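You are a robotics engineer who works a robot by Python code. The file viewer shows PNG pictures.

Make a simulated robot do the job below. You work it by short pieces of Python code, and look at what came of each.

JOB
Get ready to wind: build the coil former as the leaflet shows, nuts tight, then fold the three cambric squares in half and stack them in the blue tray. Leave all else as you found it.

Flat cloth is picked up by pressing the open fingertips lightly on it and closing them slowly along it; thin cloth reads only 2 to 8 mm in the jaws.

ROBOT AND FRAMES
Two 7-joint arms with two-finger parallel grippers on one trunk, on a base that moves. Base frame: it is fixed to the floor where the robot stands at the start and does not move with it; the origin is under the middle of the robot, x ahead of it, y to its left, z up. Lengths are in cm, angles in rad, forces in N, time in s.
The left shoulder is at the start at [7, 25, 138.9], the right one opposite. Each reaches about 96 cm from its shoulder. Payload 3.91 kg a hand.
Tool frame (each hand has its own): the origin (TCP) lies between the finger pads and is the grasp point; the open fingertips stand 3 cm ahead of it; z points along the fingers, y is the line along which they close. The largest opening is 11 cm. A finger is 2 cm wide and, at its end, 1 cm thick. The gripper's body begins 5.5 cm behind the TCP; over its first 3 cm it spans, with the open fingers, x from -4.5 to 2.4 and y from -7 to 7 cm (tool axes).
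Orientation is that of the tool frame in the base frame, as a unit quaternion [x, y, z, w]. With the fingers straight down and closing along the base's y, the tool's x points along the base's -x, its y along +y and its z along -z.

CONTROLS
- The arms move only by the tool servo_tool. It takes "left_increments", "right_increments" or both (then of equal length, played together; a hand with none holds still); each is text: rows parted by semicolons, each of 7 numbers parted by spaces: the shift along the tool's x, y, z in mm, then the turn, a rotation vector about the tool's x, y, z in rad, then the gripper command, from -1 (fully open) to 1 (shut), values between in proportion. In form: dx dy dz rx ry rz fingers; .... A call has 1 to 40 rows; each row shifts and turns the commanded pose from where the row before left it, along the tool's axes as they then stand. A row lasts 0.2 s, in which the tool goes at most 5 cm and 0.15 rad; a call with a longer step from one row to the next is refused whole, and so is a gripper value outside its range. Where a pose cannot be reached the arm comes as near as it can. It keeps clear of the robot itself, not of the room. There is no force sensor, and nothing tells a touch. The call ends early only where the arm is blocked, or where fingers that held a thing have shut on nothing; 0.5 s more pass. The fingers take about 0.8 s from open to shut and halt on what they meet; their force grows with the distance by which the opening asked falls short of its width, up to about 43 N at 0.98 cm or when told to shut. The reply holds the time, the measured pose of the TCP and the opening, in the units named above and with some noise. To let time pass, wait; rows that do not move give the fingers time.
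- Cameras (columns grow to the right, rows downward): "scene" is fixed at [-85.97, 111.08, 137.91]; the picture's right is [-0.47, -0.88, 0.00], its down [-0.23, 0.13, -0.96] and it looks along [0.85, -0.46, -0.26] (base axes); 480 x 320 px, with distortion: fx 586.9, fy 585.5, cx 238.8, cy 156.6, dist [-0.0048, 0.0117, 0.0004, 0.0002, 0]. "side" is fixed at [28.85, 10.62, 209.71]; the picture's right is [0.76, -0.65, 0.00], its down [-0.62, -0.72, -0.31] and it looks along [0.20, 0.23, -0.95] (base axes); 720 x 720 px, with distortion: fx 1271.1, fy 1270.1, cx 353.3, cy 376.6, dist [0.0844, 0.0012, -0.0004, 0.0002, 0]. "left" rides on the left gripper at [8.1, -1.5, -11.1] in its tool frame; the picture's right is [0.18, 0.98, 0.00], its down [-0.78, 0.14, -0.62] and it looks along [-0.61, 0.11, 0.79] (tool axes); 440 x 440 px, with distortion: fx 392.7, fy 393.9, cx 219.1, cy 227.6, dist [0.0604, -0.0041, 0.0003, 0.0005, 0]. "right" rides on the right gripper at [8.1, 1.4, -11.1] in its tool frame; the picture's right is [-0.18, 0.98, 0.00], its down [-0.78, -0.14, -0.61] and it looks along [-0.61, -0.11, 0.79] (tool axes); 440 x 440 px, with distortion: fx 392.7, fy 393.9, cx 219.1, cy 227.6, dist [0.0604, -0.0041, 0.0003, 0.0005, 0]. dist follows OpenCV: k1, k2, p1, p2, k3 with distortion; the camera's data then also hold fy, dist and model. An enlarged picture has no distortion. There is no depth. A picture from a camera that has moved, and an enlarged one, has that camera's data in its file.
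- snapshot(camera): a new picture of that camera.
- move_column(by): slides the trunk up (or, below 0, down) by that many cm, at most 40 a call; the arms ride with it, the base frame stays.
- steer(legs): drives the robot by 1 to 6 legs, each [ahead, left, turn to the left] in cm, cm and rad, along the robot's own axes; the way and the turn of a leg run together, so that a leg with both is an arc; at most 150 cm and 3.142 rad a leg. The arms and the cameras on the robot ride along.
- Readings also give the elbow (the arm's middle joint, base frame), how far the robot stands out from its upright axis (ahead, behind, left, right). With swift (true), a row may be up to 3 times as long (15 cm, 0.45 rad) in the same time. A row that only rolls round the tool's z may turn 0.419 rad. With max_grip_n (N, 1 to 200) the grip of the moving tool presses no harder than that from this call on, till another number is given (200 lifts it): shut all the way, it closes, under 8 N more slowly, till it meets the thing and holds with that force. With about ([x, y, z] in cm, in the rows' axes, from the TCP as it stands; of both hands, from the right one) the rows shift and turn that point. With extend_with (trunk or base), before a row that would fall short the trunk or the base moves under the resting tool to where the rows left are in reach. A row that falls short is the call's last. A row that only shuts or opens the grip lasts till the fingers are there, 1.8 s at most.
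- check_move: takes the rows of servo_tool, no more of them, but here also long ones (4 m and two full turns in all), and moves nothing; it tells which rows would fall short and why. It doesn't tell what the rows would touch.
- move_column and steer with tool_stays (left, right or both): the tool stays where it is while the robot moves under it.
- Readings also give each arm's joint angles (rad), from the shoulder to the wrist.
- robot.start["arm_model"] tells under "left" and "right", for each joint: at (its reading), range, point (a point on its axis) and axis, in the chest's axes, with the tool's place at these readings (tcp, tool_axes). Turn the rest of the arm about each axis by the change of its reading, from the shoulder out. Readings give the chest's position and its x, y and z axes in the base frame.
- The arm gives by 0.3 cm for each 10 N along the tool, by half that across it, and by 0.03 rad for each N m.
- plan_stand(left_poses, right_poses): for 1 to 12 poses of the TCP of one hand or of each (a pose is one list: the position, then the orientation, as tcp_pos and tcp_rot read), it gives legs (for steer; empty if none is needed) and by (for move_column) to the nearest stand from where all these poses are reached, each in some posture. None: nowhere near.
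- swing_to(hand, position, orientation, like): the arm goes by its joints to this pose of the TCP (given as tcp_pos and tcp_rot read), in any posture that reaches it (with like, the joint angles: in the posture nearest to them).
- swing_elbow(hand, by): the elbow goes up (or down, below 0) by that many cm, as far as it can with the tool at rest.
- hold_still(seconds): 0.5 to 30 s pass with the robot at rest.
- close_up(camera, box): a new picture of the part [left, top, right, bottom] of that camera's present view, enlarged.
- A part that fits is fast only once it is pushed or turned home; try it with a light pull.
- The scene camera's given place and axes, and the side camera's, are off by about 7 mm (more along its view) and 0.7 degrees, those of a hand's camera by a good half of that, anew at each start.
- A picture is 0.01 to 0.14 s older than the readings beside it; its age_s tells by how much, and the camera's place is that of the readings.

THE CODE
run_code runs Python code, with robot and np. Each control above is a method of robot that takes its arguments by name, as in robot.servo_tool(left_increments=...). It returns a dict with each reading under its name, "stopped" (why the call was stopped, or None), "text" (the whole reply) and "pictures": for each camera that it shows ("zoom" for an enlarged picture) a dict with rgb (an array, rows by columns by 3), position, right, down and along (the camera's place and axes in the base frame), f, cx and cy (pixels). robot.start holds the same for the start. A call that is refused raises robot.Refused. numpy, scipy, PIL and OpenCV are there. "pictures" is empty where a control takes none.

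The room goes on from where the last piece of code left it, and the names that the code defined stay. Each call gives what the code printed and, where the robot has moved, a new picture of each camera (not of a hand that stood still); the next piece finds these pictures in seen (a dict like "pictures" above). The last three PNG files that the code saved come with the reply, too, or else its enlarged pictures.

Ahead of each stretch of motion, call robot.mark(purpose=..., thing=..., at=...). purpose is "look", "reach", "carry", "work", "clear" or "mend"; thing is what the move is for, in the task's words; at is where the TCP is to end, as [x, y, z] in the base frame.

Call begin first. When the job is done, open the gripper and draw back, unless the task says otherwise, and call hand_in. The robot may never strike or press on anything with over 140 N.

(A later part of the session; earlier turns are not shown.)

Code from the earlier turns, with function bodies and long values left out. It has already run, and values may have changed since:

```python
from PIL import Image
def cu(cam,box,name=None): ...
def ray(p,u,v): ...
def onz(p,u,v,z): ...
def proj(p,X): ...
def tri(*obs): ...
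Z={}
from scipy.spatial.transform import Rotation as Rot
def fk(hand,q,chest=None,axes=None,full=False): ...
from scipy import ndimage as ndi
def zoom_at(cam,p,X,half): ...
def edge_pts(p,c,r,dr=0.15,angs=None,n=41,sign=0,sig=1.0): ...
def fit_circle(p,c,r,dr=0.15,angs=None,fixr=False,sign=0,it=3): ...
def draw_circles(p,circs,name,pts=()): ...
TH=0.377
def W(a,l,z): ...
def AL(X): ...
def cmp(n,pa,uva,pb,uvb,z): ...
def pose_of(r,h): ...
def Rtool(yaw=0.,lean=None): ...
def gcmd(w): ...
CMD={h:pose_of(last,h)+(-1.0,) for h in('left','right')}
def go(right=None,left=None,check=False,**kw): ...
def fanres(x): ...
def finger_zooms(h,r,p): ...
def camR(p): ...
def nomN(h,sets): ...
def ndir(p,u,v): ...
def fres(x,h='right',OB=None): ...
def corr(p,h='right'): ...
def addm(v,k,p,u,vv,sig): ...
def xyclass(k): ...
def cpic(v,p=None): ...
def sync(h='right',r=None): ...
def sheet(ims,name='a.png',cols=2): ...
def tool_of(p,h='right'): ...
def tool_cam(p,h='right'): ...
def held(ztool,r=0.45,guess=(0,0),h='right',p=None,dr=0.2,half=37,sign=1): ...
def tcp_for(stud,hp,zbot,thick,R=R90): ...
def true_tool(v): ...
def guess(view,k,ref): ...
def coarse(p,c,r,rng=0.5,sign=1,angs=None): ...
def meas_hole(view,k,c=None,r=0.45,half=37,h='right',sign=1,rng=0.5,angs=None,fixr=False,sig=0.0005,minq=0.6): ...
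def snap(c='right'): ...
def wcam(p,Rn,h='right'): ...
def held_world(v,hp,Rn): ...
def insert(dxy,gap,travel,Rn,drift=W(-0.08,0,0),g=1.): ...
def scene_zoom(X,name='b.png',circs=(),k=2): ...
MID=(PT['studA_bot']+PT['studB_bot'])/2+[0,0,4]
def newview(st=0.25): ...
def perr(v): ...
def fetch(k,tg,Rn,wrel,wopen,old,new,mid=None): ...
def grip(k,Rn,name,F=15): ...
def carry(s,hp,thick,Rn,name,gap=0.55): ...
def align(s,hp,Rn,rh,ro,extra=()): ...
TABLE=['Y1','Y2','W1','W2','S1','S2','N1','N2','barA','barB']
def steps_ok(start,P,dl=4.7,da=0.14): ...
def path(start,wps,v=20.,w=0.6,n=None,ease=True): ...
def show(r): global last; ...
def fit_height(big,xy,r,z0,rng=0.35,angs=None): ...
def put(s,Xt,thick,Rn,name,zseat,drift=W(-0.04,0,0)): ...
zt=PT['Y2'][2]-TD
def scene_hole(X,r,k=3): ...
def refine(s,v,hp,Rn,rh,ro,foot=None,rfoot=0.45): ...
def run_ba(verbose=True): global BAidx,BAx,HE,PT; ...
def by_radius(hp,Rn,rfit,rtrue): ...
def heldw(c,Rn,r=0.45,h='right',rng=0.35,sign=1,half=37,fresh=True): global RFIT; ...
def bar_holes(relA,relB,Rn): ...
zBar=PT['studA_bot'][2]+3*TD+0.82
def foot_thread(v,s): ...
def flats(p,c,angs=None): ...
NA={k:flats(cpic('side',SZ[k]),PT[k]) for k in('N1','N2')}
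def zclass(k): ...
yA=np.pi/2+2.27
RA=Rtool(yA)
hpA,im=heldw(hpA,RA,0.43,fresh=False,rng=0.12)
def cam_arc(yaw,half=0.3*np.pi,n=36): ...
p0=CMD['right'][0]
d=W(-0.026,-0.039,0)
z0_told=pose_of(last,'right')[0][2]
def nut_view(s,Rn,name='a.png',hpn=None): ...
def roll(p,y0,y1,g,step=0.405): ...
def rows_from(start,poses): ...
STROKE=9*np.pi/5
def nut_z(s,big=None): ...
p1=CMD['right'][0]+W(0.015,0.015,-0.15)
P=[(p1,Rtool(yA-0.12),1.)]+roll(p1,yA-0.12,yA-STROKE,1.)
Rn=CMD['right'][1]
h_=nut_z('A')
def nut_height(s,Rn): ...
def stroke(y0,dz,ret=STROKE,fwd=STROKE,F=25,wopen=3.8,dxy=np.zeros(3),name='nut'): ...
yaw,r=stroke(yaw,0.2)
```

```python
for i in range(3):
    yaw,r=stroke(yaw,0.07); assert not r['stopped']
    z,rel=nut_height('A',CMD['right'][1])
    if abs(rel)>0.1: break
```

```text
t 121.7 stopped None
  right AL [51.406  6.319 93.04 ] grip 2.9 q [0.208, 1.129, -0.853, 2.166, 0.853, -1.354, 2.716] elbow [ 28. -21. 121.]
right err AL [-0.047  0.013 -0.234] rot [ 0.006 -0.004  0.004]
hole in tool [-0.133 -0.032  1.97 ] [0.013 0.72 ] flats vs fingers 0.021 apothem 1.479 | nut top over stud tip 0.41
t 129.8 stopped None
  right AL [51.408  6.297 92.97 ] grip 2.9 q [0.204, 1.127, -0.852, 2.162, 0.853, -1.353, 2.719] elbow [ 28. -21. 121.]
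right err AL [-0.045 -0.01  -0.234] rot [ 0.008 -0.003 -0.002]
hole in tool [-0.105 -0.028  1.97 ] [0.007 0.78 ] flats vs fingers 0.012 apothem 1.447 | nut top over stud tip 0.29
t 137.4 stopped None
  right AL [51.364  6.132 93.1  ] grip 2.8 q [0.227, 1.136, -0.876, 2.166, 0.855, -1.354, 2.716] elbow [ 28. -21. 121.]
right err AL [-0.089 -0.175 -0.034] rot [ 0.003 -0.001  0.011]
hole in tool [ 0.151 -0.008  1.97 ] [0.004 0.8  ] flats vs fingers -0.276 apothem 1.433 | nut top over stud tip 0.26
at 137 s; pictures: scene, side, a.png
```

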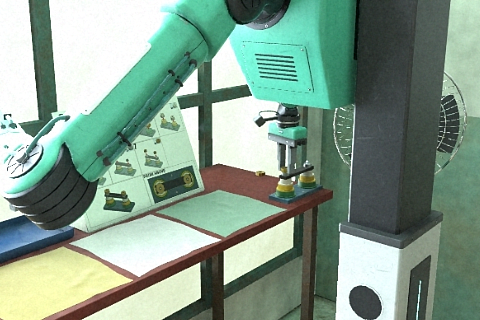

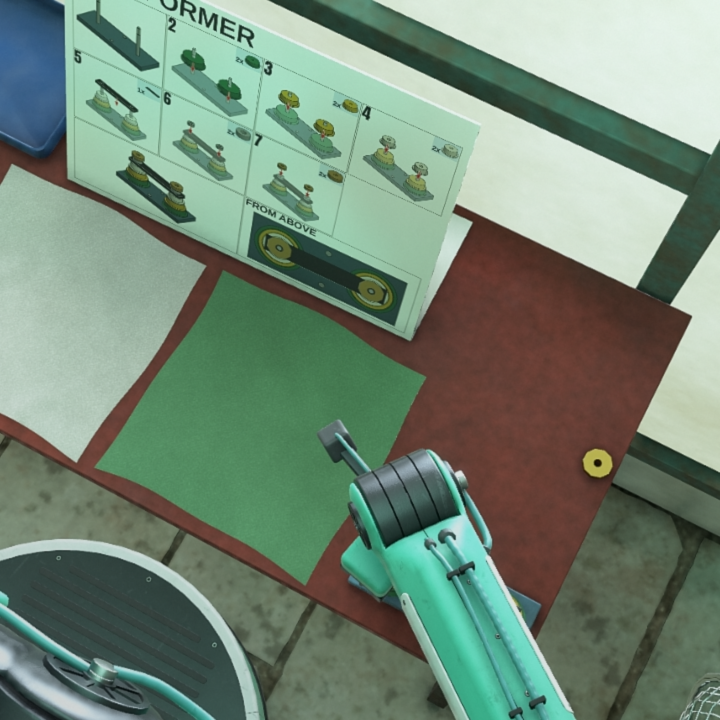

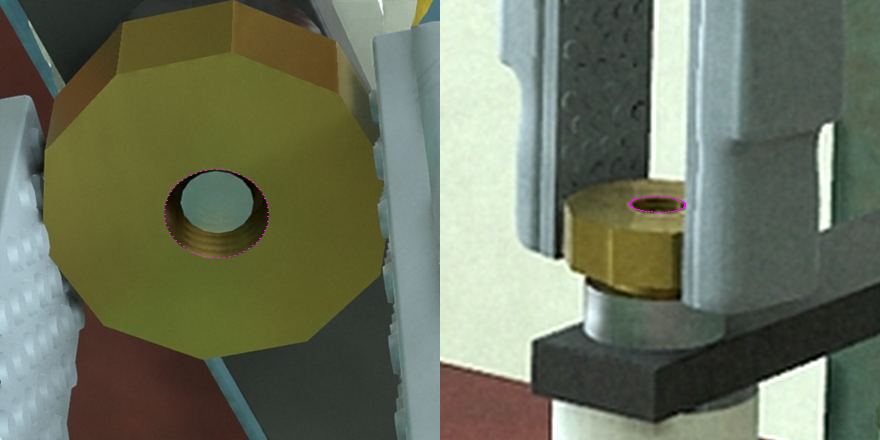

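```python
stA=PT['studA_top']
big=scene_zoom(stA-[0,0,1],None,k=5); u,vv=proj(big,stA-[0,0,0.7])[0].astype(int)
draw_circles(big,[(stA+[0,0,0.26],1.47),(stA+[0,0,0.26-1.11],1.47),(PT['washA'],1.1),([*stA[:2],zBar],1.1)],None).crop((u-300,vv-250,u+300,vv+250)).save('a.png')
Image.fromarray(big['rgb']).crop((u-300,vv-250,u+300,vv+250)).save('b.png')
big=scene_zoom(PT['N2'],None,k=5); u,vv=proj(big,PT['N2']-[0,0,0.5])[0].astype(int)
draw_circles(big,[(PT['N2'],1.47),([*PT['N2'][:2],zt],1.47),([*PT['N2'][:2],zt],1.1)],None).crop((u-300,vv-200,u+300,vv+200)).save('c.png')
```

```text
at 137 s; pictures: a.png, b.png, c.png
```

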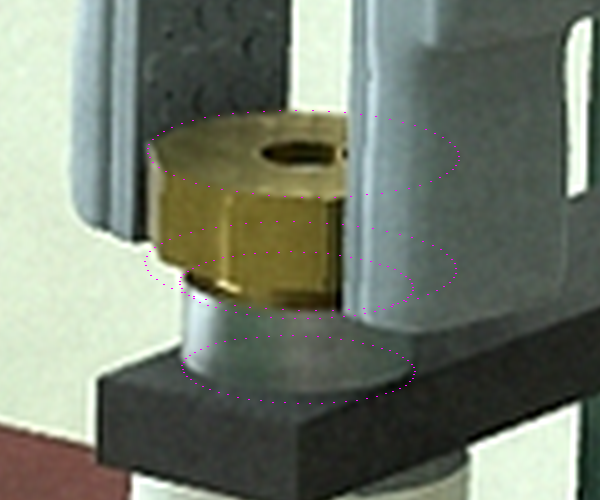

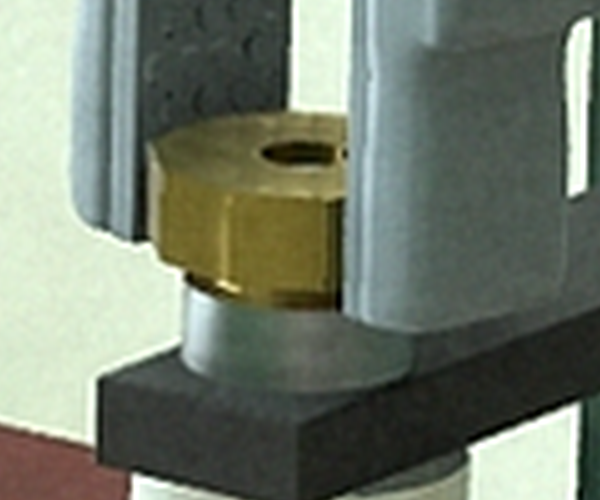

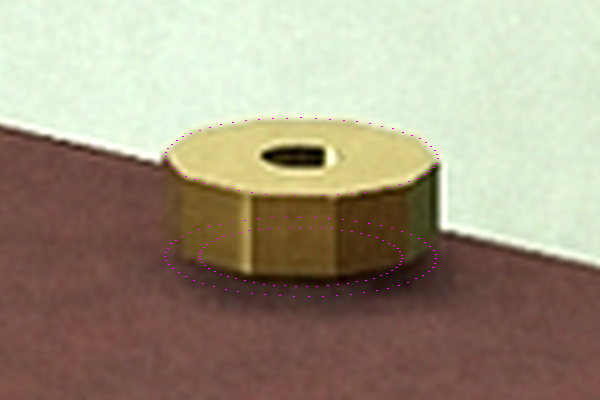

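```python
ang0=yaw+rel
yaw,r=stroke(yaw,0.0,ret=rel+2*np.pi/5,fwd=0.8,F=200,dxy=W(-0.03,-0.03,0))
z,rel=nut_height('A',CMD['right'][1])
ey=AL(Rot.from_matrix(pose_of(r,'right')[1]@CMD['right'][1].T).as_rotvec())[2]
print('nut turned (mod 0.628, cw<0)',((yaw+ey+rel-ang0+np.pi/10)%(np.pi/5))-np.pi/10,'hand lag',ey)
```

```text
t 140.4 stopped None
  right AL [51.39   6.143 93.09 ] grip 2.87 q [0.241, 1.143, -0.897, 2.164, 0.86, -1.337, 2.534] elbow [ 28. -21. 122.]
right err AL [-0.033 -0.134 -0.044] rot [ 0.007 -0.003  0.017]
hole in tool [ 0.115 -0.006  1.97 ] [0.003 0.84 ] flats vs fingers 0.032 apothem 1.436 | nut top over stud tip 0.26
nut turned (mod 0.628, cw<0) -0.12303323509006714 hand lag 0.01659310506947782
at 140 s; pictures: scene, right, side, a.png
```

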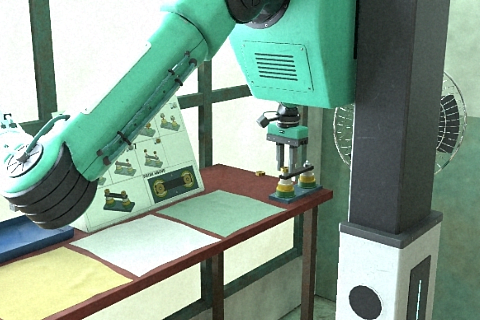

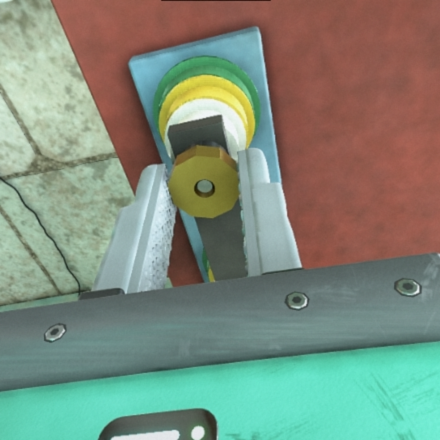

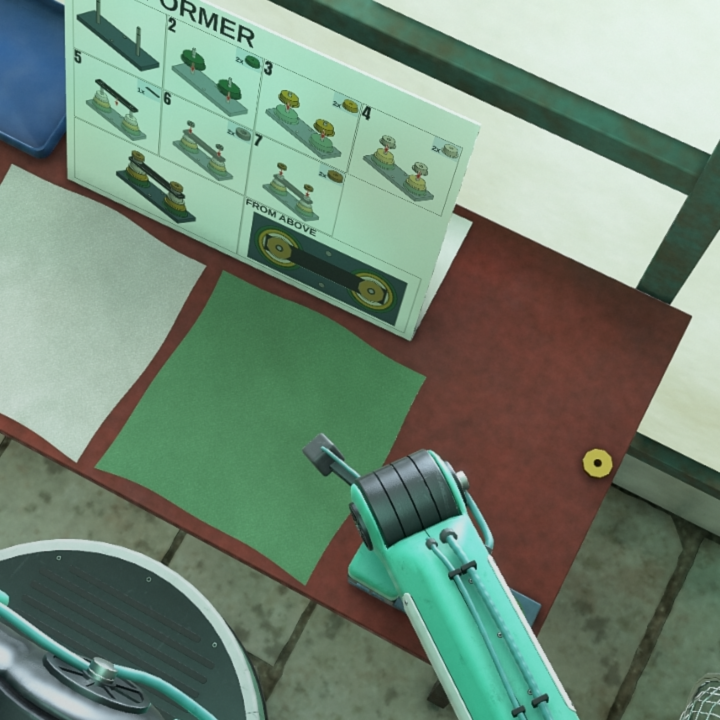

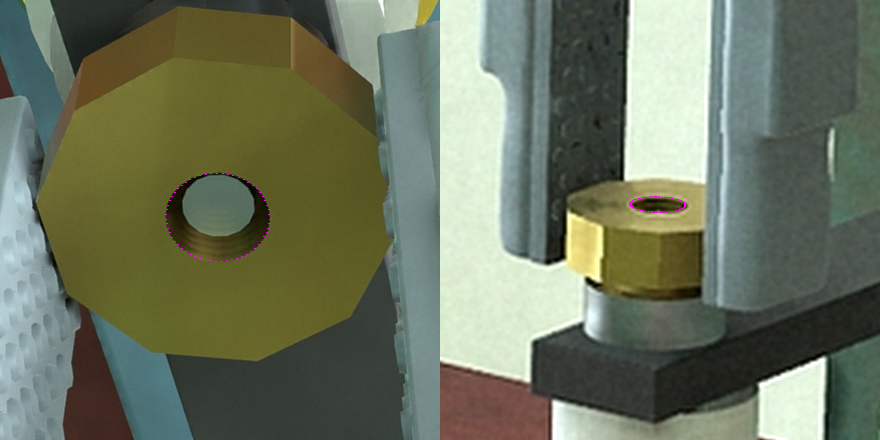

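```python
import glob,os
fs=sorted(glob.glob('*_zoom.png'),key=lambda f:int(f.split('_')[0]))[-16:]
for f in fs:
    im=Image.open(f); print(f,im.size,{k:str(v)[:150] for k,v in im.info.items()})
```

```text
at 140 s; pictures: none, as the robot has not moved
```

```python
print(os.getcwd()); L=sorted(os.listdir('.')); print(len(L),L[:12],L[-25:])
```

```text
/workdir/runs/start0
10 ['.link', '.mark', '.new', '.shown', 'a.png', 'b.png', 'c.png', 'now.json', 'pics', 'printed.txt'] ['.link', '.mark', '.new', '.shown', 'a.png', 'b.png', 'c.png', 'now.json', 'pics', 'printed.txt']
at 140 s; pictures: none, as the robot has not moved
```

```python
fs=sorted(glob.glob('pics/*.png'),key=lambda f:int(os.path.basename(f).split('_')[0]))[-22:]
for f in fs:
    im=Image.open(f); print(f,im.size)
```

```text
pics/327_right.png (440, 440)
pics/328_zoom.png (440, 440)
pics/329_zoom.png (480, 320)
pics/331_right.png (440, 440)
pics/332_zoom.png (440, 440)
pics/333_zoom.png (480, 320)
pics/335_right.png (440, 440)
pics/336_zoom.png (440, 440)
pics/337_zoom.png (480, 320)
pics/338_left.png (440, 440)
pics/338_side.png (720, 720)
pics/338_right.png (440, 440)
pics/338_scene.png (480, 320)
pics/339_zoom.png (480, 320)
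pics/340_zoom.png (480, 320)
pics/342_right.png (440, 440)
pics/343_zoom.png (440, 440)
pics/344_zoom.png (480, 320)
pics/345_side.png (720, 720)
pics/345_right.png (440, 440)
pics/345_scene.png (480, 320)
pics/345_left.png (440, 440)
at 140 s; pictures: none, as the robot has not moved
```

```python
Rn=CMD['right'][1]; p=snap(); zp0=wcam(zoom_at('right',wcam(p,Rn),Rn@np.array([0,0,2.1]),45),Rn)
def analyse(f):
    zp=dict(zp0); zp['rgb']=np.array(Image.open(f).convert('RGB'))
    ya=np.arctan2(AL(Rn[:,0])[1],AL(Rn[:,0])[0]); an=TH+ya+np.pi+np.linspace(-0.6*np.pi,0.6*np.pi,50)
    c=coarse(zp,Rn@np.array([0,0,1.97]),0.43,0.25,1,an); h_=fit_circle(zp,c,0.43,0.07,angs=an,sign=1,fixr=True)
    c2=coarse(zp,h_[0],0.3,0.35,-1,an); t_=fit_circle(zp,c2,0.3,0.05,angs=an,sign=-1,fixr=True)
    off=Rn.T@(t_[0]-h_[0]); print(f,'tip depth',off[0]/(8.46/13.66),off,t_[2:])
    a=np.linspace(0,2*np.pi,360,endpoint=False); rs=np.linspace(0.6,1.3,24)
    X=h_[0]+rs[:,None,None]*np.stack([np.cos(a),np.sin(a),0*a],1)[None]; uv=proj(zp,X.reshape(-1,3))
    img=ndi.gaussian_filter(zp['rgb'].astype(float).sum(2),2.0); pol=ndi.map_coordinates(img,uv.T[::-1],order=1).reshape(24,360)
    return pol-ndi.gaussian_filter1d(pol,18,axis=1,mode='wrap')
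pols=[analyse('pics/%s_zoom.png'%n) for n in('328','332','336','343')]
def xc(A,B):
    c=np.array([np.sum(A*np.roll(B,k,1)) for k in range(360)])/np.sqrt((A*A).sum()*(B*B).sum()); o=np.argsort(-c)[:3]; return [(int(k if k<180 else k-360),round(float(c[k]),2)) for k in o],[round(float(c[k]),2) for k in(0,18,-18,54,-54)]
for i,j in((0,1),(1,2),(2,3),(1,3)): print(i,j,xc(pols[i],pols[j]))
Image.fromarray(np.clip(np.vstack(pols)*25+128,0,255).astype('uint8')).resize((1080,576)).save('a.png')
```

```text
pics/328_zoom.png tip depth 0.3085923400013511 [0.191 0.046 0.   ] (0.001996224006876657, 1.0)
pics/332_zoom.png tip depth 0.245197348549755 [0.152 0.033 0.   ] (0.0012850753824071581, 1.0)
pics/336_zoom.png tip depth 0.1938058360457286 [0.12  0.028 0.   ] (0.0013614202344545967, 1.0)
pics/343_zoom.png tip depth 0.19561775988794292 [0.121 0.028 0.   ] (0.0014250512543336757, 1.0)
0 1 ([(0, 0.87), (1, 0.86), (-1, 0.86)], [0.87, 0.06, 0.09, -0.24, -0.2])
1 2 ([(4, 0.67), (5, 0.67), (6, 0.67)], [0.63, 0.31, 0.09, -0.32, -0.26])
2 3 ([(16, 0.33), (17, 0.33), (15, 0.33)], [0.27, 0.33, 0.06, -0.14, 0.06])
1 3 ([(0, 0.51), (1, 0.5), (-1, 0.5)], [0.51, 0.25, -0.08, -0.15, 0.26])
at 140 s; pictures: a.png
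```

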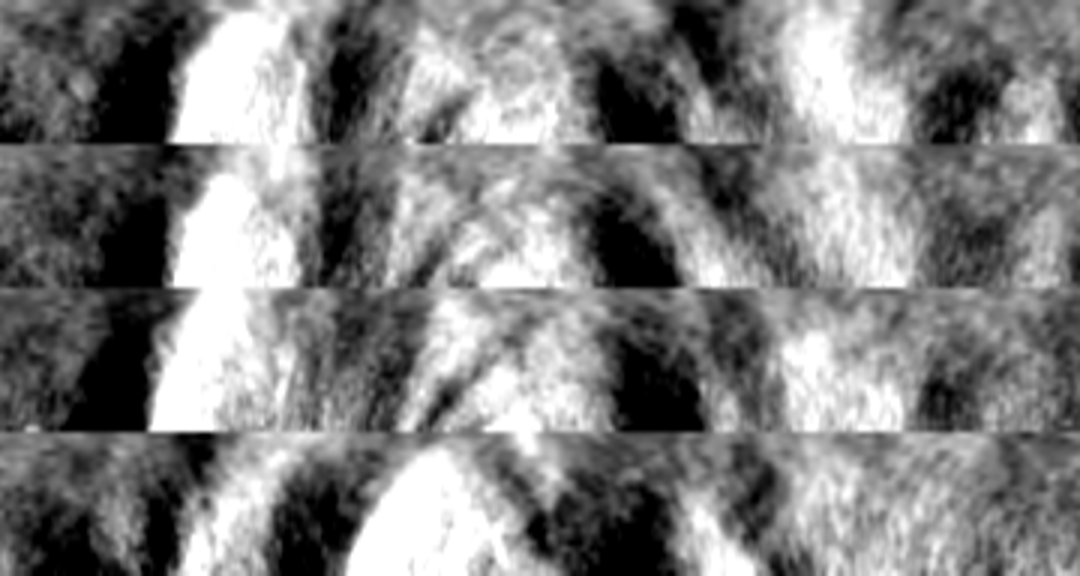

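```python
ang0=yaw+ey+rel; p1=CMD['right'][0]
robot.mark(purpose='work',thing='nut',at=list(p1)); r=go(right=roll(p1,yaw,yaw-0.3,1.,0.15)); yaw-=0.3
z,rel=nut_height('A',CMD['right'][1]); ey=AL(Rot.from_matrix(pose_of(r,'right')[1]@CMD['right'][1].T).as_rotvec())[2]
print('nut turned (mod 0.628, cw<0)',((yaw+ey+rel-ang0+np.pi/10)%(np.pi/5))-np.pi/10,'hand lag',ey)
```

```text
t 141.2 stopped None
  right AL [51.342  6.13  93.11 ] grip 2.76 q [0.201, 1.126, -0.845, 2.164, 0.85, -1.365, 2.817] elbow [ 28. -21. 121.]
right err AL [-0.082 -0.147 -0.024] rot [0.    0.    0.017]
hole in tool [ 0.166 -0.011  1.97 ] [0.003 0.78 ] flats vs fingers -0.305 apothem 1.432 | nut top over stud tip 0.26
nut turned (mod 0.628, cw<0) -0.00860647337341125 hand lag 0.016713277956038688
at 141 s; pictures: scene, right, side, a.png
```

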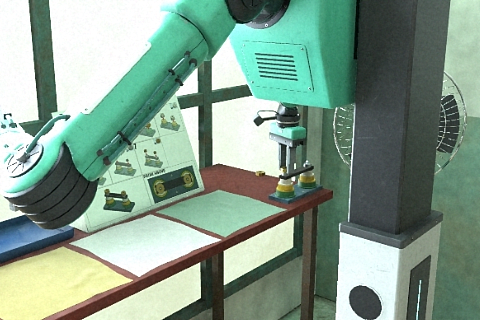

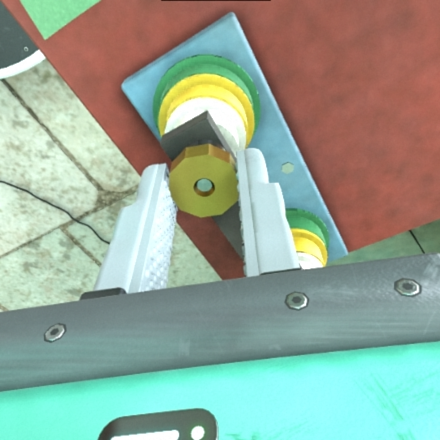

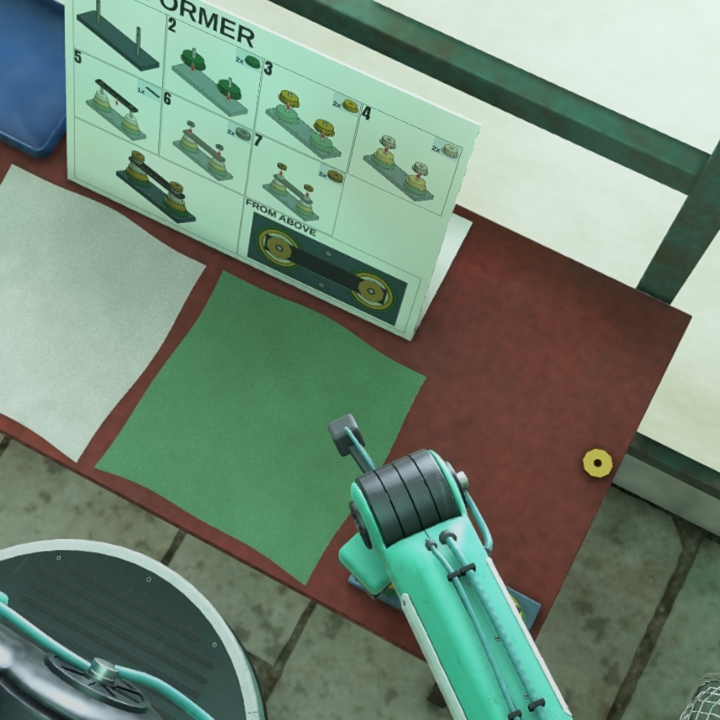

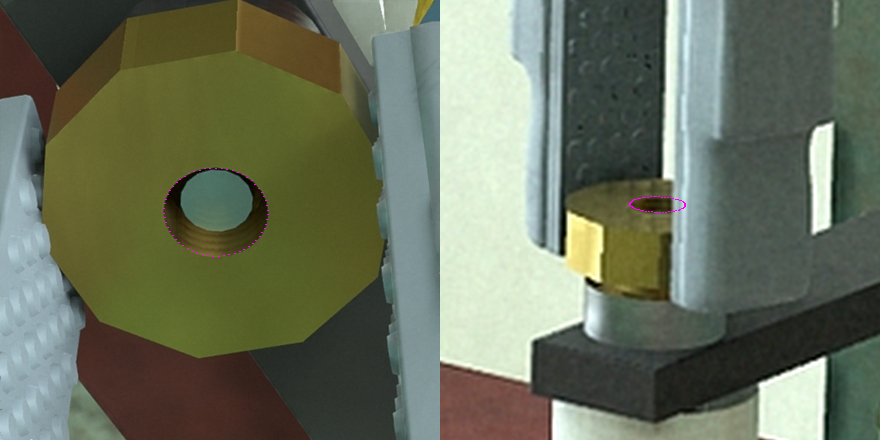

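```python
yN2=np.pi/2+NA['N2'][0]-np.pi/5; RN=Rtool(yN2)
tg=PT['N2'].copy(); tg[2]=zt+3.2; tg+=W(-0.0,0.02,0.06)
p0=CMD['right'][0]; g=gcmd(4.1); up=p0.copy(); up[2]=95.4
fy=lambda f:Rtool(yaw+(yN2-yaw)*f)
P=path((p0,Rtool(yaw),g),[(up,fy(0.12),g),(up+W(6,-4,0.6),fy(0.42),g),(tg+W(-4,2.5,6.5),fy(0.72),g),(tg+W(0,0,2.5),fy(0.97),g),(tg,RN,g)],v=15,w=0.75)
print(len(P)); c=go(right=[(p0,Rtool(yaw),g)]+P,check=True); assert 'every row is in reach' in c['text']
robot.mark(purpose='clear',thing='nut',at=list(p0)); r=go(right=[(p0,Rtool(yaw),g)])
robot.mark(purpose='reach',thing='second nut',at=list(tg)); r=go(right=P)
v=newview(0.2); ims=[meas_hole(v,'N2',r=0.43)]
run_ba(False); pt,Rt=true_tool(v); rel=PT['N2']-pt; print('rel',AL(rel),'in tool',RN.T@rel,'pose err',AL(perr(v)))
_=scene_zoom(MID+[0,0,2],k=2)
```

```text
30
every row is in reach
t 141.8 stopped None
  right AL [51.483  6.214 93.08 ] grip 4.06 q [0.201, 1.122, -0.843, 2.162, 0.85, -1.368, 2.826] elbow [ 28. -21. 121.]
right err AL [ 0.059 -0.063 -0.054] rot [0.001 0.003 0.008]
t 148.3 stopped None
  right AL [70.736 -7.067 85.37 ] grip 4.06 q [0.682, 0.963, -1.152, 1.358, 1.162, -1.14, -0.864] elbow [ 39. -18. 121.]
right err AL [ 0.099 -0.04  -0.052] rot [ 0.005 -0.002  0.007]
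h27 N2 [70.681 -7.044 83.293] [0.434 0.001 1.   ] 
rel [-0.046  0.018 -2.038] in tool [-0.001  0.049  2.038] pose err [-0.037  0.003 -0.011]
at 148 s; pictures: scene, right, side, b.png
```

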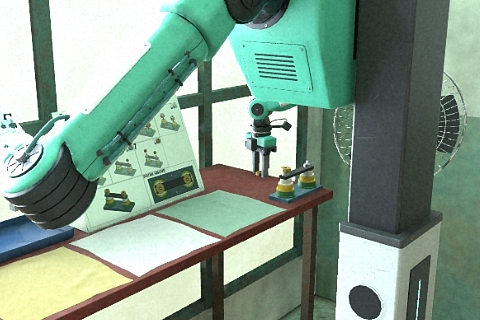

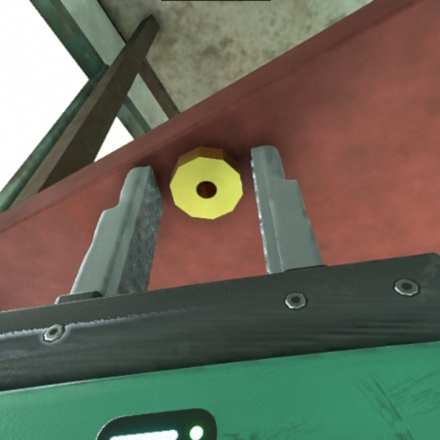

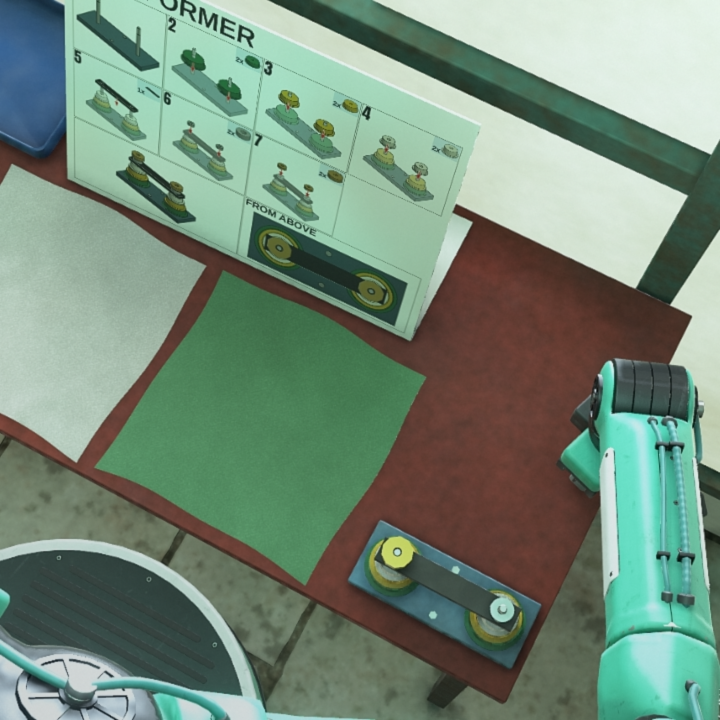

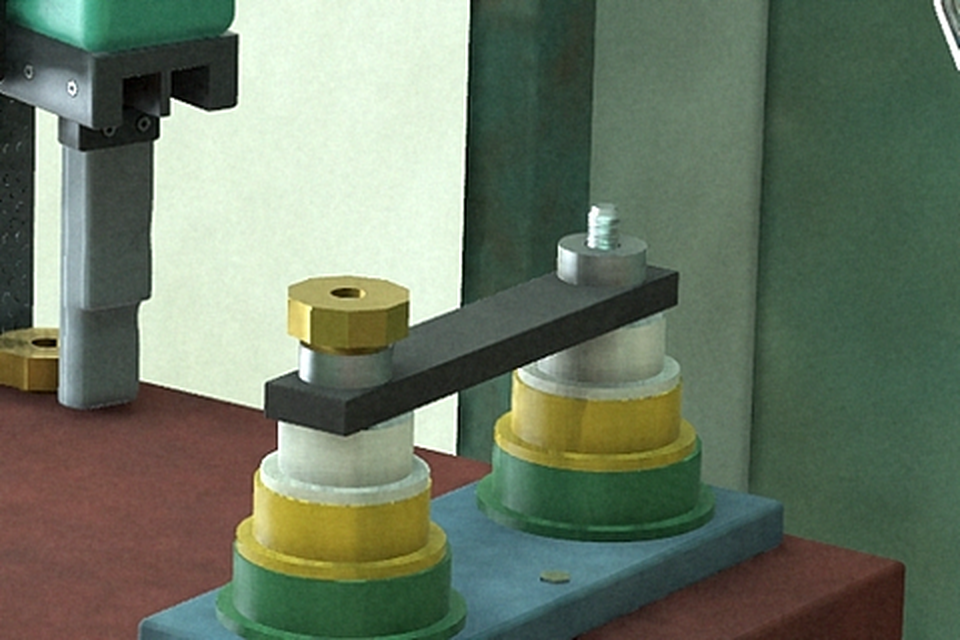

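```python
robot.mark(purpose='reach',thing='second nut',at=list(tg))
r=go(right=[(CMD['right'][0],RN,1.0)],max_grip_n=20); TABLE.remove('N2')
hp,im=heldw(rel,RN,0.43); hp=by_radius(hp,RN,RFIT,0.4305); print(AL(hp),RN.T@hp)
TN=1.22
yB=np.pi/2+2.02; RA=Rtool(yB); hpB=RA@RN.T@hp
hov=PT['studB_top']+[0,0,TN+0.4]-hpB-W(0.03,-0.06,-0.01); p0=CMD['right'][0]
P=path(CMD['right'],[(p0+W(-0.2,0,3.0),Rtool(yN2+0.25),1.),(hov+W(4,-0.5,1.0),Rtool(yB-0.45),1.),(hov,RA,1.)],v=16,w=0.75)
print(len(P)); c=go(right=P,check=True); assert 'every row is in reach' in c['text']
robot.mark(purpose='carry',thing='second nut',at=list(hov)); r=go(right=P); print([l for l in r['text'].split('\n') if 'allow' in l])
v=newview(); hpB,im=heldw(hpB,RA,0.43,fresh=False,rng=0.12)
ims=[meas_hole(v,'washB',r=1.1,sign=0,fixr=True,rng=0.25,angs=cam_arc(yB),sig=0.0008,half=45),meas_hole(v,'bolt1',r=0.359,sign=-1,sig=0.001),im]
k='held'+v; run_ba(False); Xt=held_world(v,hpB,RA); stB=PT['studB_top']
print('diff',AL(stB-Xt),'pose err',AL(perr(v))); sheet(ims,cols=3)
big=scene_zoom(stB,None,k=3); draw_circles(big,[(Xt,1.47),(stB,0.3),(PT['washB'],1.1)],None).crop((400,200,1040,760)).save('b.png')
```

```text
t 149.4 stopped None
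  right AL [70.782 -7.031 85.38 ] grip 2.94 q [0.684, 0.962, -1.152, 1.356, 1.164, -1.145, -0.864] elbow [ 39. -18. 120.]
right err AL [ 0.145 -0.005 -0.042] rot [0.004 0.002 0.007]
held AL [ 0.026  0.015 -2.038] [0.433 0.001 1.   ]
[-0.004 -0.031 -1.952] [ 0.031 -0.007  1.952]
22
every row is in reach
t 154.9 stopped None
  right AL [51.548 -4.814 94.5  ] grip 2.9 q [0.609, 1.438, -1.316, 2.075, 1.086, -1.026, -2.848] elbow [ 27. -25. 133.]
right err AL [ 0.105 -0.139 -0.094] rot [ 0.01  -0.002  0.004]
["right joints allow a turn about the tool's z of: [5.76, -0.175]"]
held AL [ 0.058  0.014 -1.952] [0.429 0.001 0.856]
h28 washB [51.519 -4.721 89.989] [1.1   0.002 0.972] 
h28 bolt1 [54.049  0.775 83.353] [0.361 0.009 0.733] 
diff [-0.107  0.07  -1.496] pose err [-0.014 -0.009 -0.025]
at 155 s; pictures: scene, right, side, a.png, b.png
```

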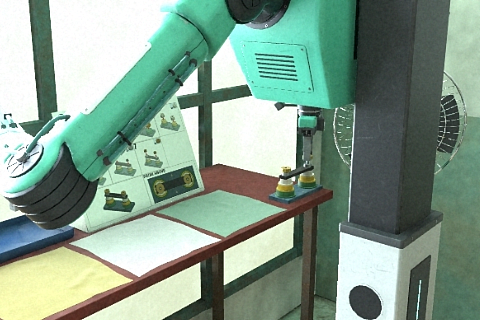

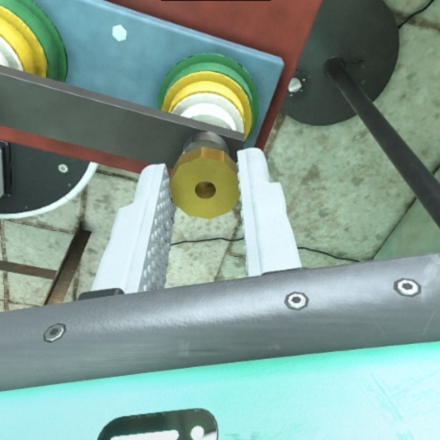

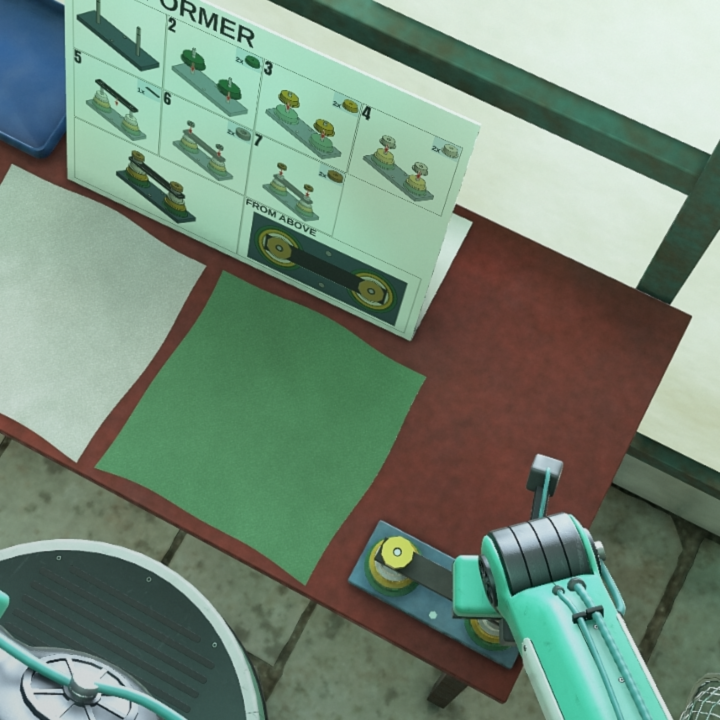

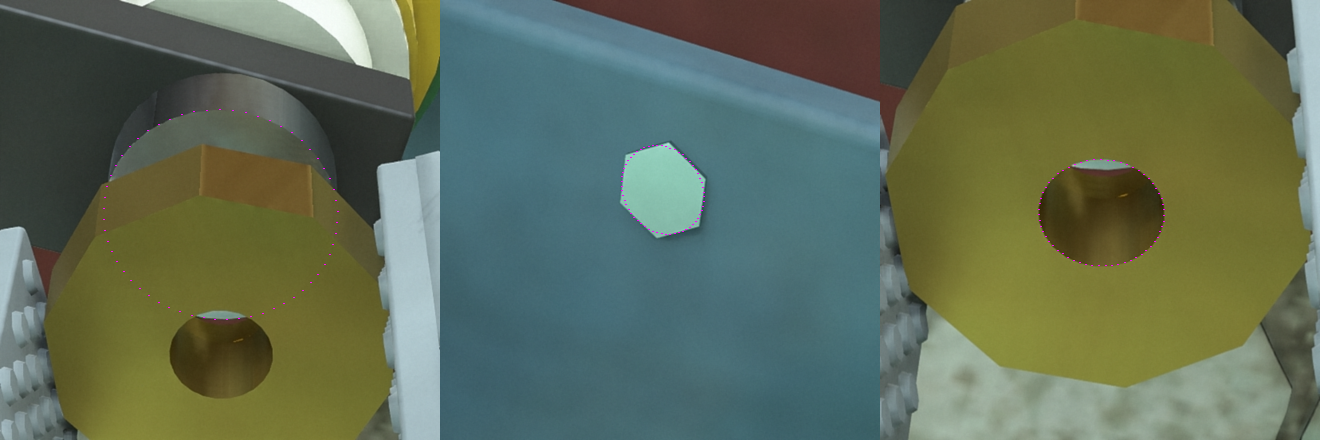

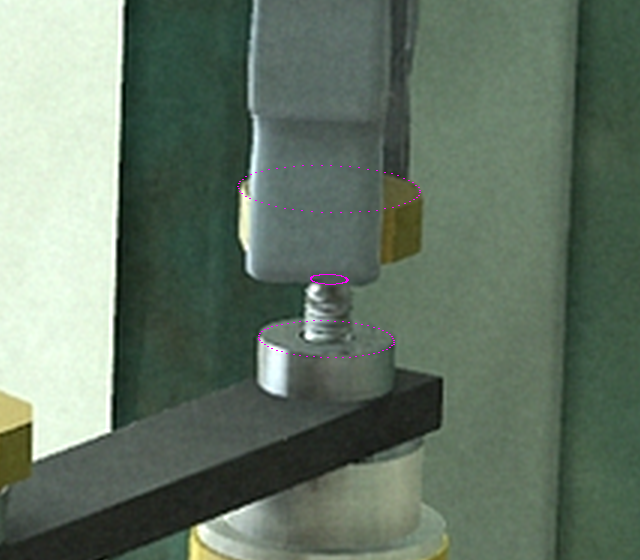

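```python
p0=CMD['right'][0]; d=W(-0.107,0.07,0)
P=[(p0+d-[0,0,z],RA,1.) for z in(0.12,0.45,0.78)]
robot.mark(purpose='carry',thing='second nut',at=list(P[-1][0])); r=go(right=P)
hq,_=heldw(hpB,RA,0.43,rng=0.12); ez=(pose_of(r,'right')[0]-P[-1][0])[2]
assert np.linalg.norm(hq-hpB)<0.12 and ez<0.1
p1=CMD['right'][0]+W(0,0,-0.15)
P=[(p1,Rtool(yB-0.12),1.)]+roll(p1,yB-0.12,yB-STROKE,1.)
robot.mark(purpose='work',thing='second nut',at=list(p1)); r=go(right=P,max_grip_n=25); yaw=yB-STROKE
z,rel=nut_height('B',CMD['right'][1])
```

```text
t 155.8 stopped None
  right AL [51.458 -4.768 93.73 ] grip 2.9 q [0.6, 1.426, -1.321, 2.066, 1.066, -1.021, -2.838] elbow [ 27. -25. 133.]
right err AL [ 0.123 -0.162 -0.084] rot [ 0.006 -0.004  0.005]
held AL [ 0.065  0.017 -1.952] [0.43  0.001 0.811]
t 159.3 stopped None
  right AL [51.445 -4.72  93.61 ] grip 2.9 q [0.38, 1.408, -1.08, 2.063, 1.052, -1.061, 2.8] elbow [ 26. -25. 132.]
right err AL [ 0.11  -0.114 -0.054] rot [0.002 0.001 0.006]
hole in tool [0.056 0.014 1.97 ] [0.002 0.8  ] flats vs fingers -0.144 apothem 1.476 | nut top over stud tip 0.60
at 159 s; pictures: scene, right, side, a.png
```

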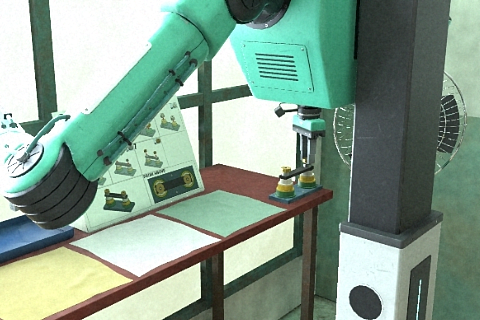

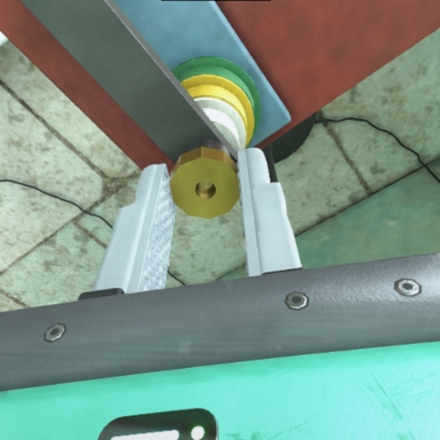

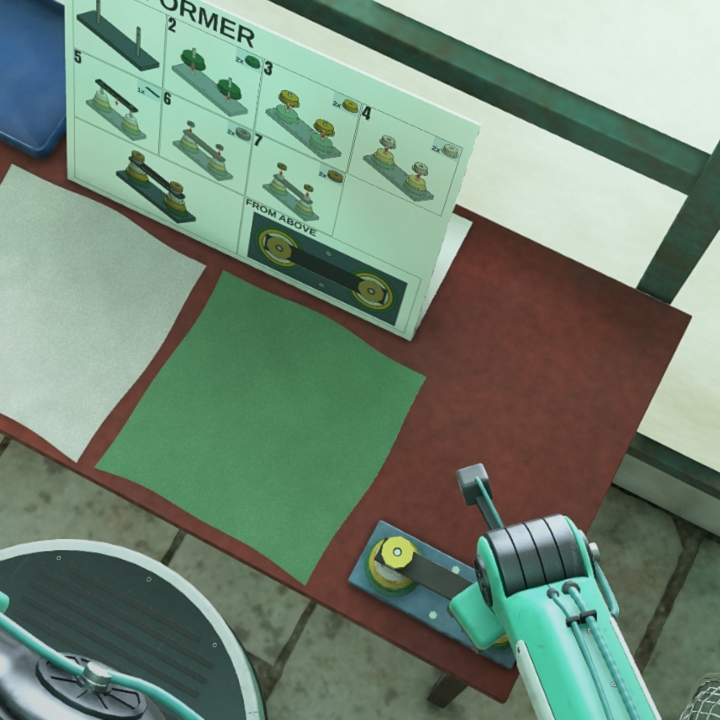

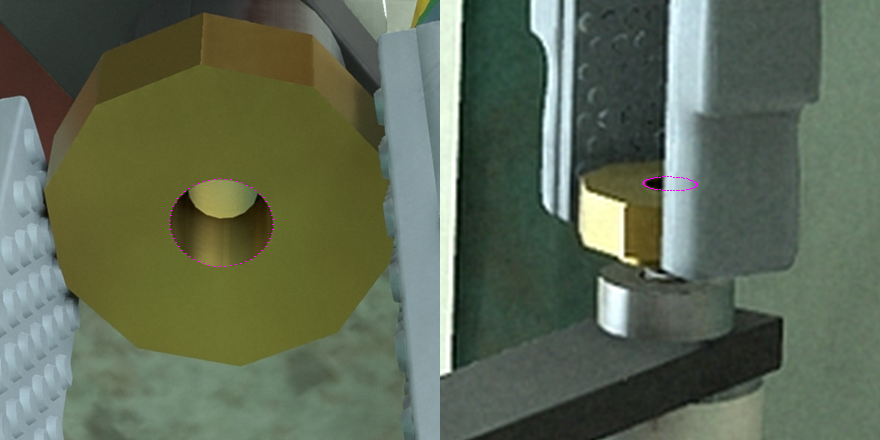

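```python
for i,(dz,F) in enumerate(((0.2,25),(0.07,25),(0.05,200))):
    rel0=rel
    yaw,r=stroke(yaw,dz,F=F,name='second nut'); assert not r['stopped']
    z,rel=nut_height('B',CMD['right'][1])
    if abs(rel-rel0)>0.1: break
```

```text
t 167.5 stopped None
  right AL [51.451 -4.733 93.22 ] grip 2.9 q [0.384, 1.407, -1.094, 2.058, 1.047, -1.044, 2.796] elbow [ 27. -25. 132.]
right err AL [ 0.116 -0.127 -0.244] rot [ 0.006 -0.004  0.009]
hole in tool [-0.151 -0.024  1.97 ] [0.005 0.82 ] flats vs fingers -0.083 apothem 1.479 | nut top over stud tip 0.49
t 175.2 stopped None
  right AL [51.403 -4.8   93.31 ] grip 2.9 q [0.358, 1.403, -1.065, 2.059, 1.042, -1.056, 2.803] elbow [ 26. -25. 132.]
right err AL [ 0.068 -0.194 -0.084] rot [ 0.001 -0.002  0.003]
hole in tool [0.088 0.005 1.97 ] [0.003 0.74 ] flats vs fingers -0.105 apothem 1.467 | nut top over stud tip 0.38
t 182.7 stopped None
  right AL [51.399 -4.809 93.26 ] grip 2.87 q [0.36, 1.407, -1.066, 2.061, 1.044, -1.049, 2.801] elbow [ 26. -25. 132.]
right err AL [ 0.064 -0.203 -0.084] rot [ 0.004 -0.005  0.003]
hole in tool [0.123 0.014 1.97 ] [0.003 0.8  ] flats vs fingers 0.044 apothem 1.482 | nut top over stud tip 0.26
at 183 s; pictures: scene, right, side, a.png
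```

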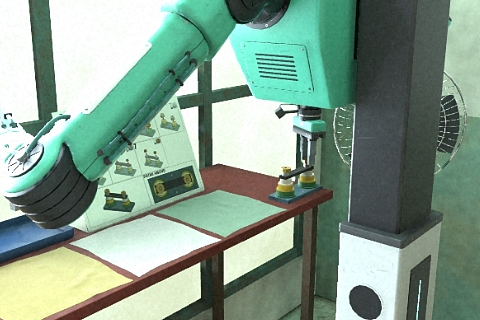

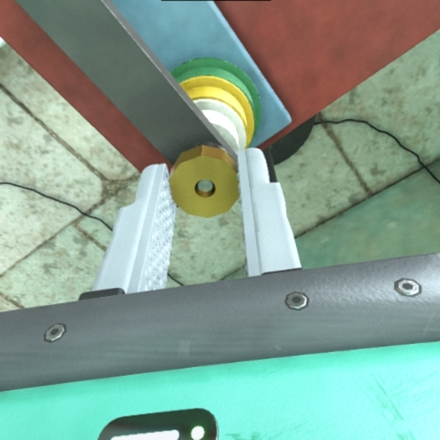

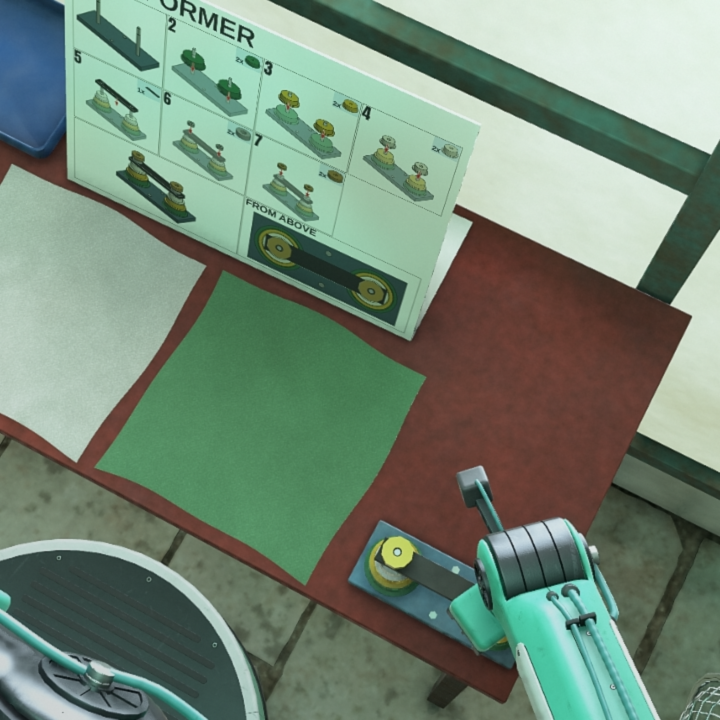

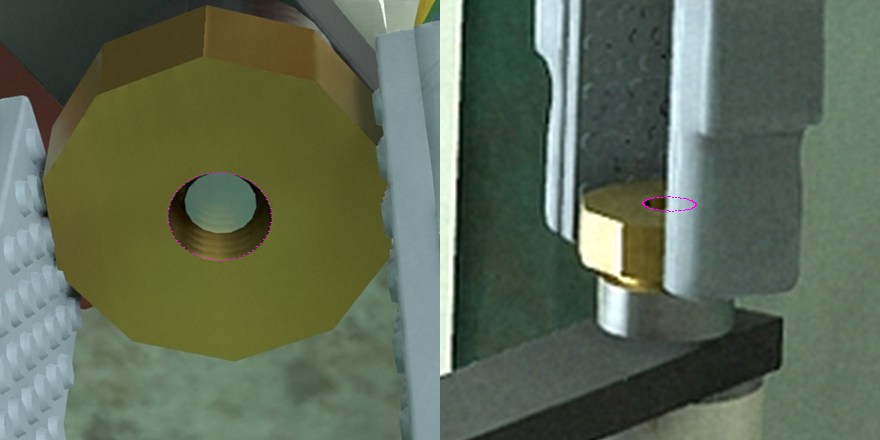

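```python
def nut_angle(s):
    zp=cpic('side',zoom_at('side',cpic('side'),PT['stud%s_top'%s],60)); return flats(zp,PT['stud%s_top'%s]+[0,0,0.26])
yaw,r=stroke(yaw,0.0,ret=4*np.pi/5,fwd=1.6,F=200,name='second nut')
z,rel=nut_height('B',CMD['right'][1]); ey=AL(Rot.from_matrix(pose_of(r,'right')[1]@CMD['right'][1].T).as_rotvec())[2]; print('hand lag',ey)
Z['tray1']=cu('side',[0,0,240,240],'b.png'); Z['gcl']=cu('side',[80,250,440,610],'c.png')
```

```text
t 186.5 stopped None
  right AL [51.403 -4.746 93.34 ] grip 2.87 q [0.4, 1.412, -1.112, 2.061, 1.052, -1.04, 1.883] elbow [ 27. -25. 132.]
right err AL [ 0.067 -0.14  -0.004] rot [ 0.006 -0.003  0.009]
hole in tool [0.116 0.033 1.97 ] [0.002 1.   ] flats vs fingers 0.112 apothem 1.475 | nut top over stud tip 0.23
hand lag 0.009441546446726836
at 187 s; pictures: scene, right, side, a.png, b.png, c.png
```

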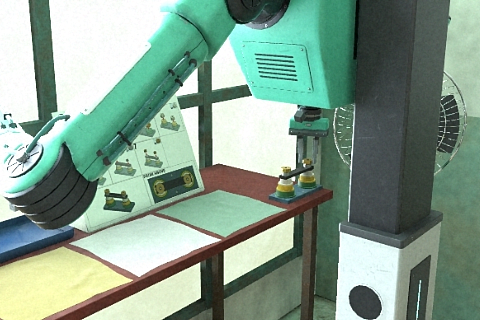

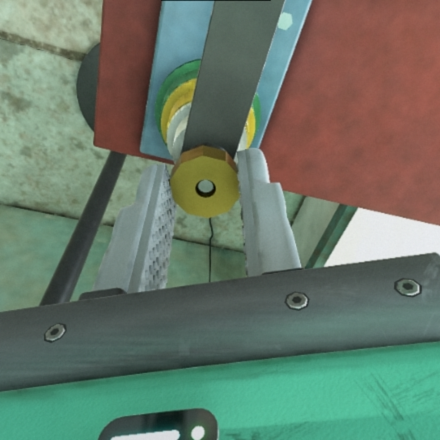

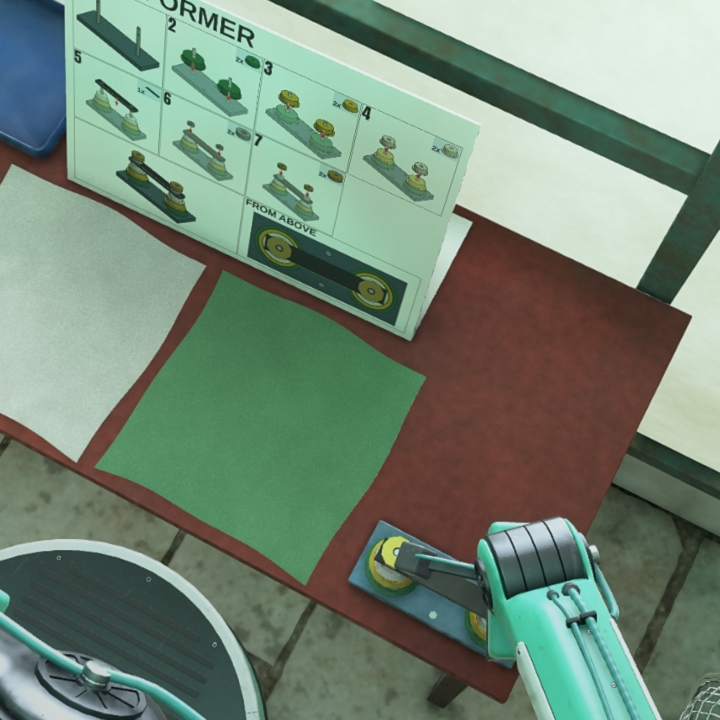

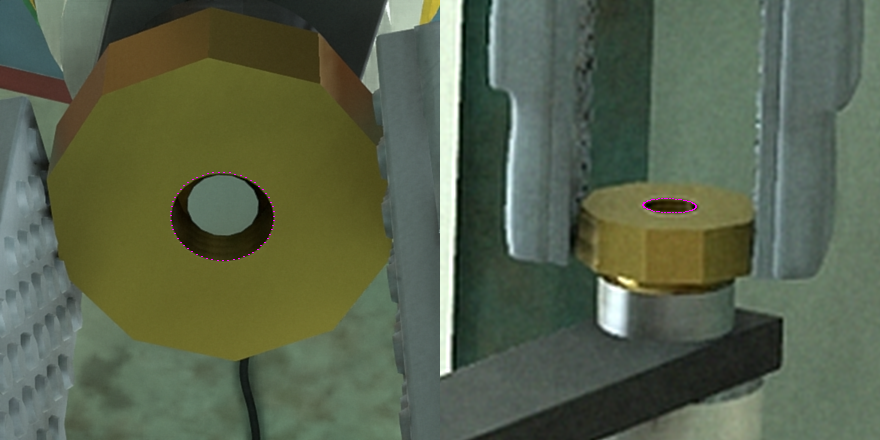

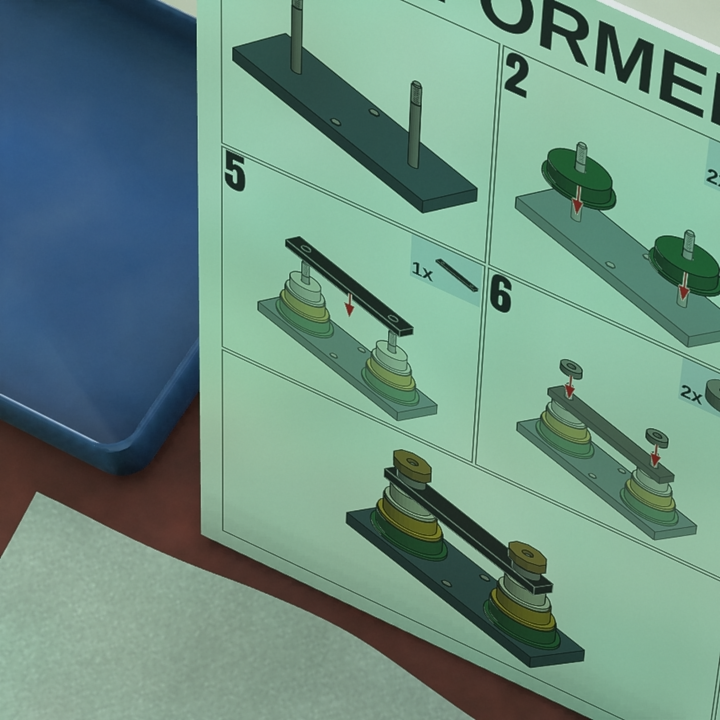

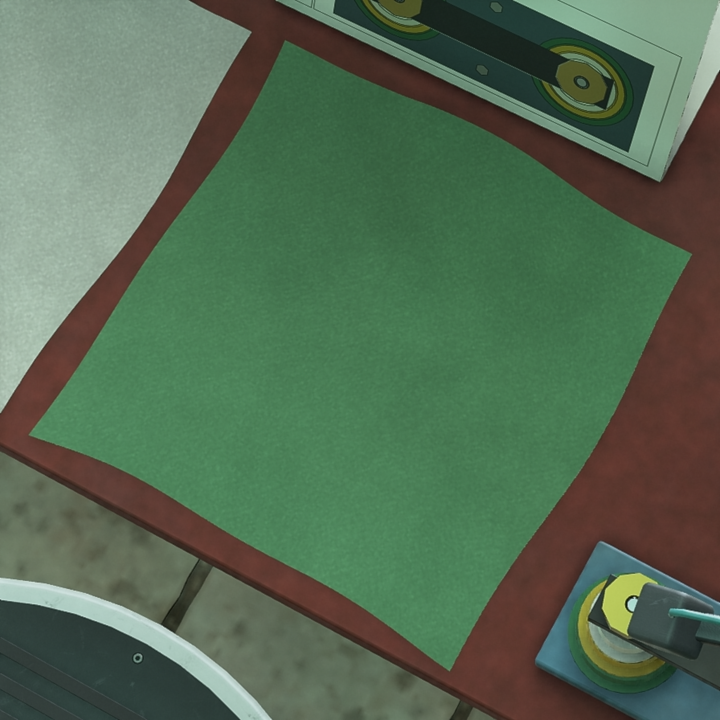

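```python
p1=CMD['right'][0]; old=Image.open('a.png').crop((0,0,440,440)).copy()
robot.mark(purpose='work',thing='second nut',at=list(p1)); r=go(right=roll(p1,yaw,yaw-0.9,1.,0.3)); yaw-=0.9
z,rel=nut_height('B',CMD['right'][1]); ey=AL(Rot.from_matrix(pose_of(r,'right')[1]@CMD['right'][1].T).as_rotvec())[2]; print('hand lag',ey)
sheet([old,Image.open('a.png').crop((0,0,440,440))],'b.png')
```

```text
t 187.5 stopped None
  right AL [51.421 -4.754 93.33 ] grip 2.87 q [0.339, 1.407, -1.044, 2.061, 1.047, -1.049, 2.763] elbow [ 26. -25. 131.]
right err AL [ 0.086 -0.148 -0.014] rot [ 0.007 -0.006  0.022]
hole in tool [0.121 0.03  1.97 ] [0.003 0.84 ] flats vs fingers -0.196 apothem 1.473 | nut top over stud tip 0.22
hand lag 0.02236416566413444
at 188 s; pictures: scene, right, side, a.png, b.png
```

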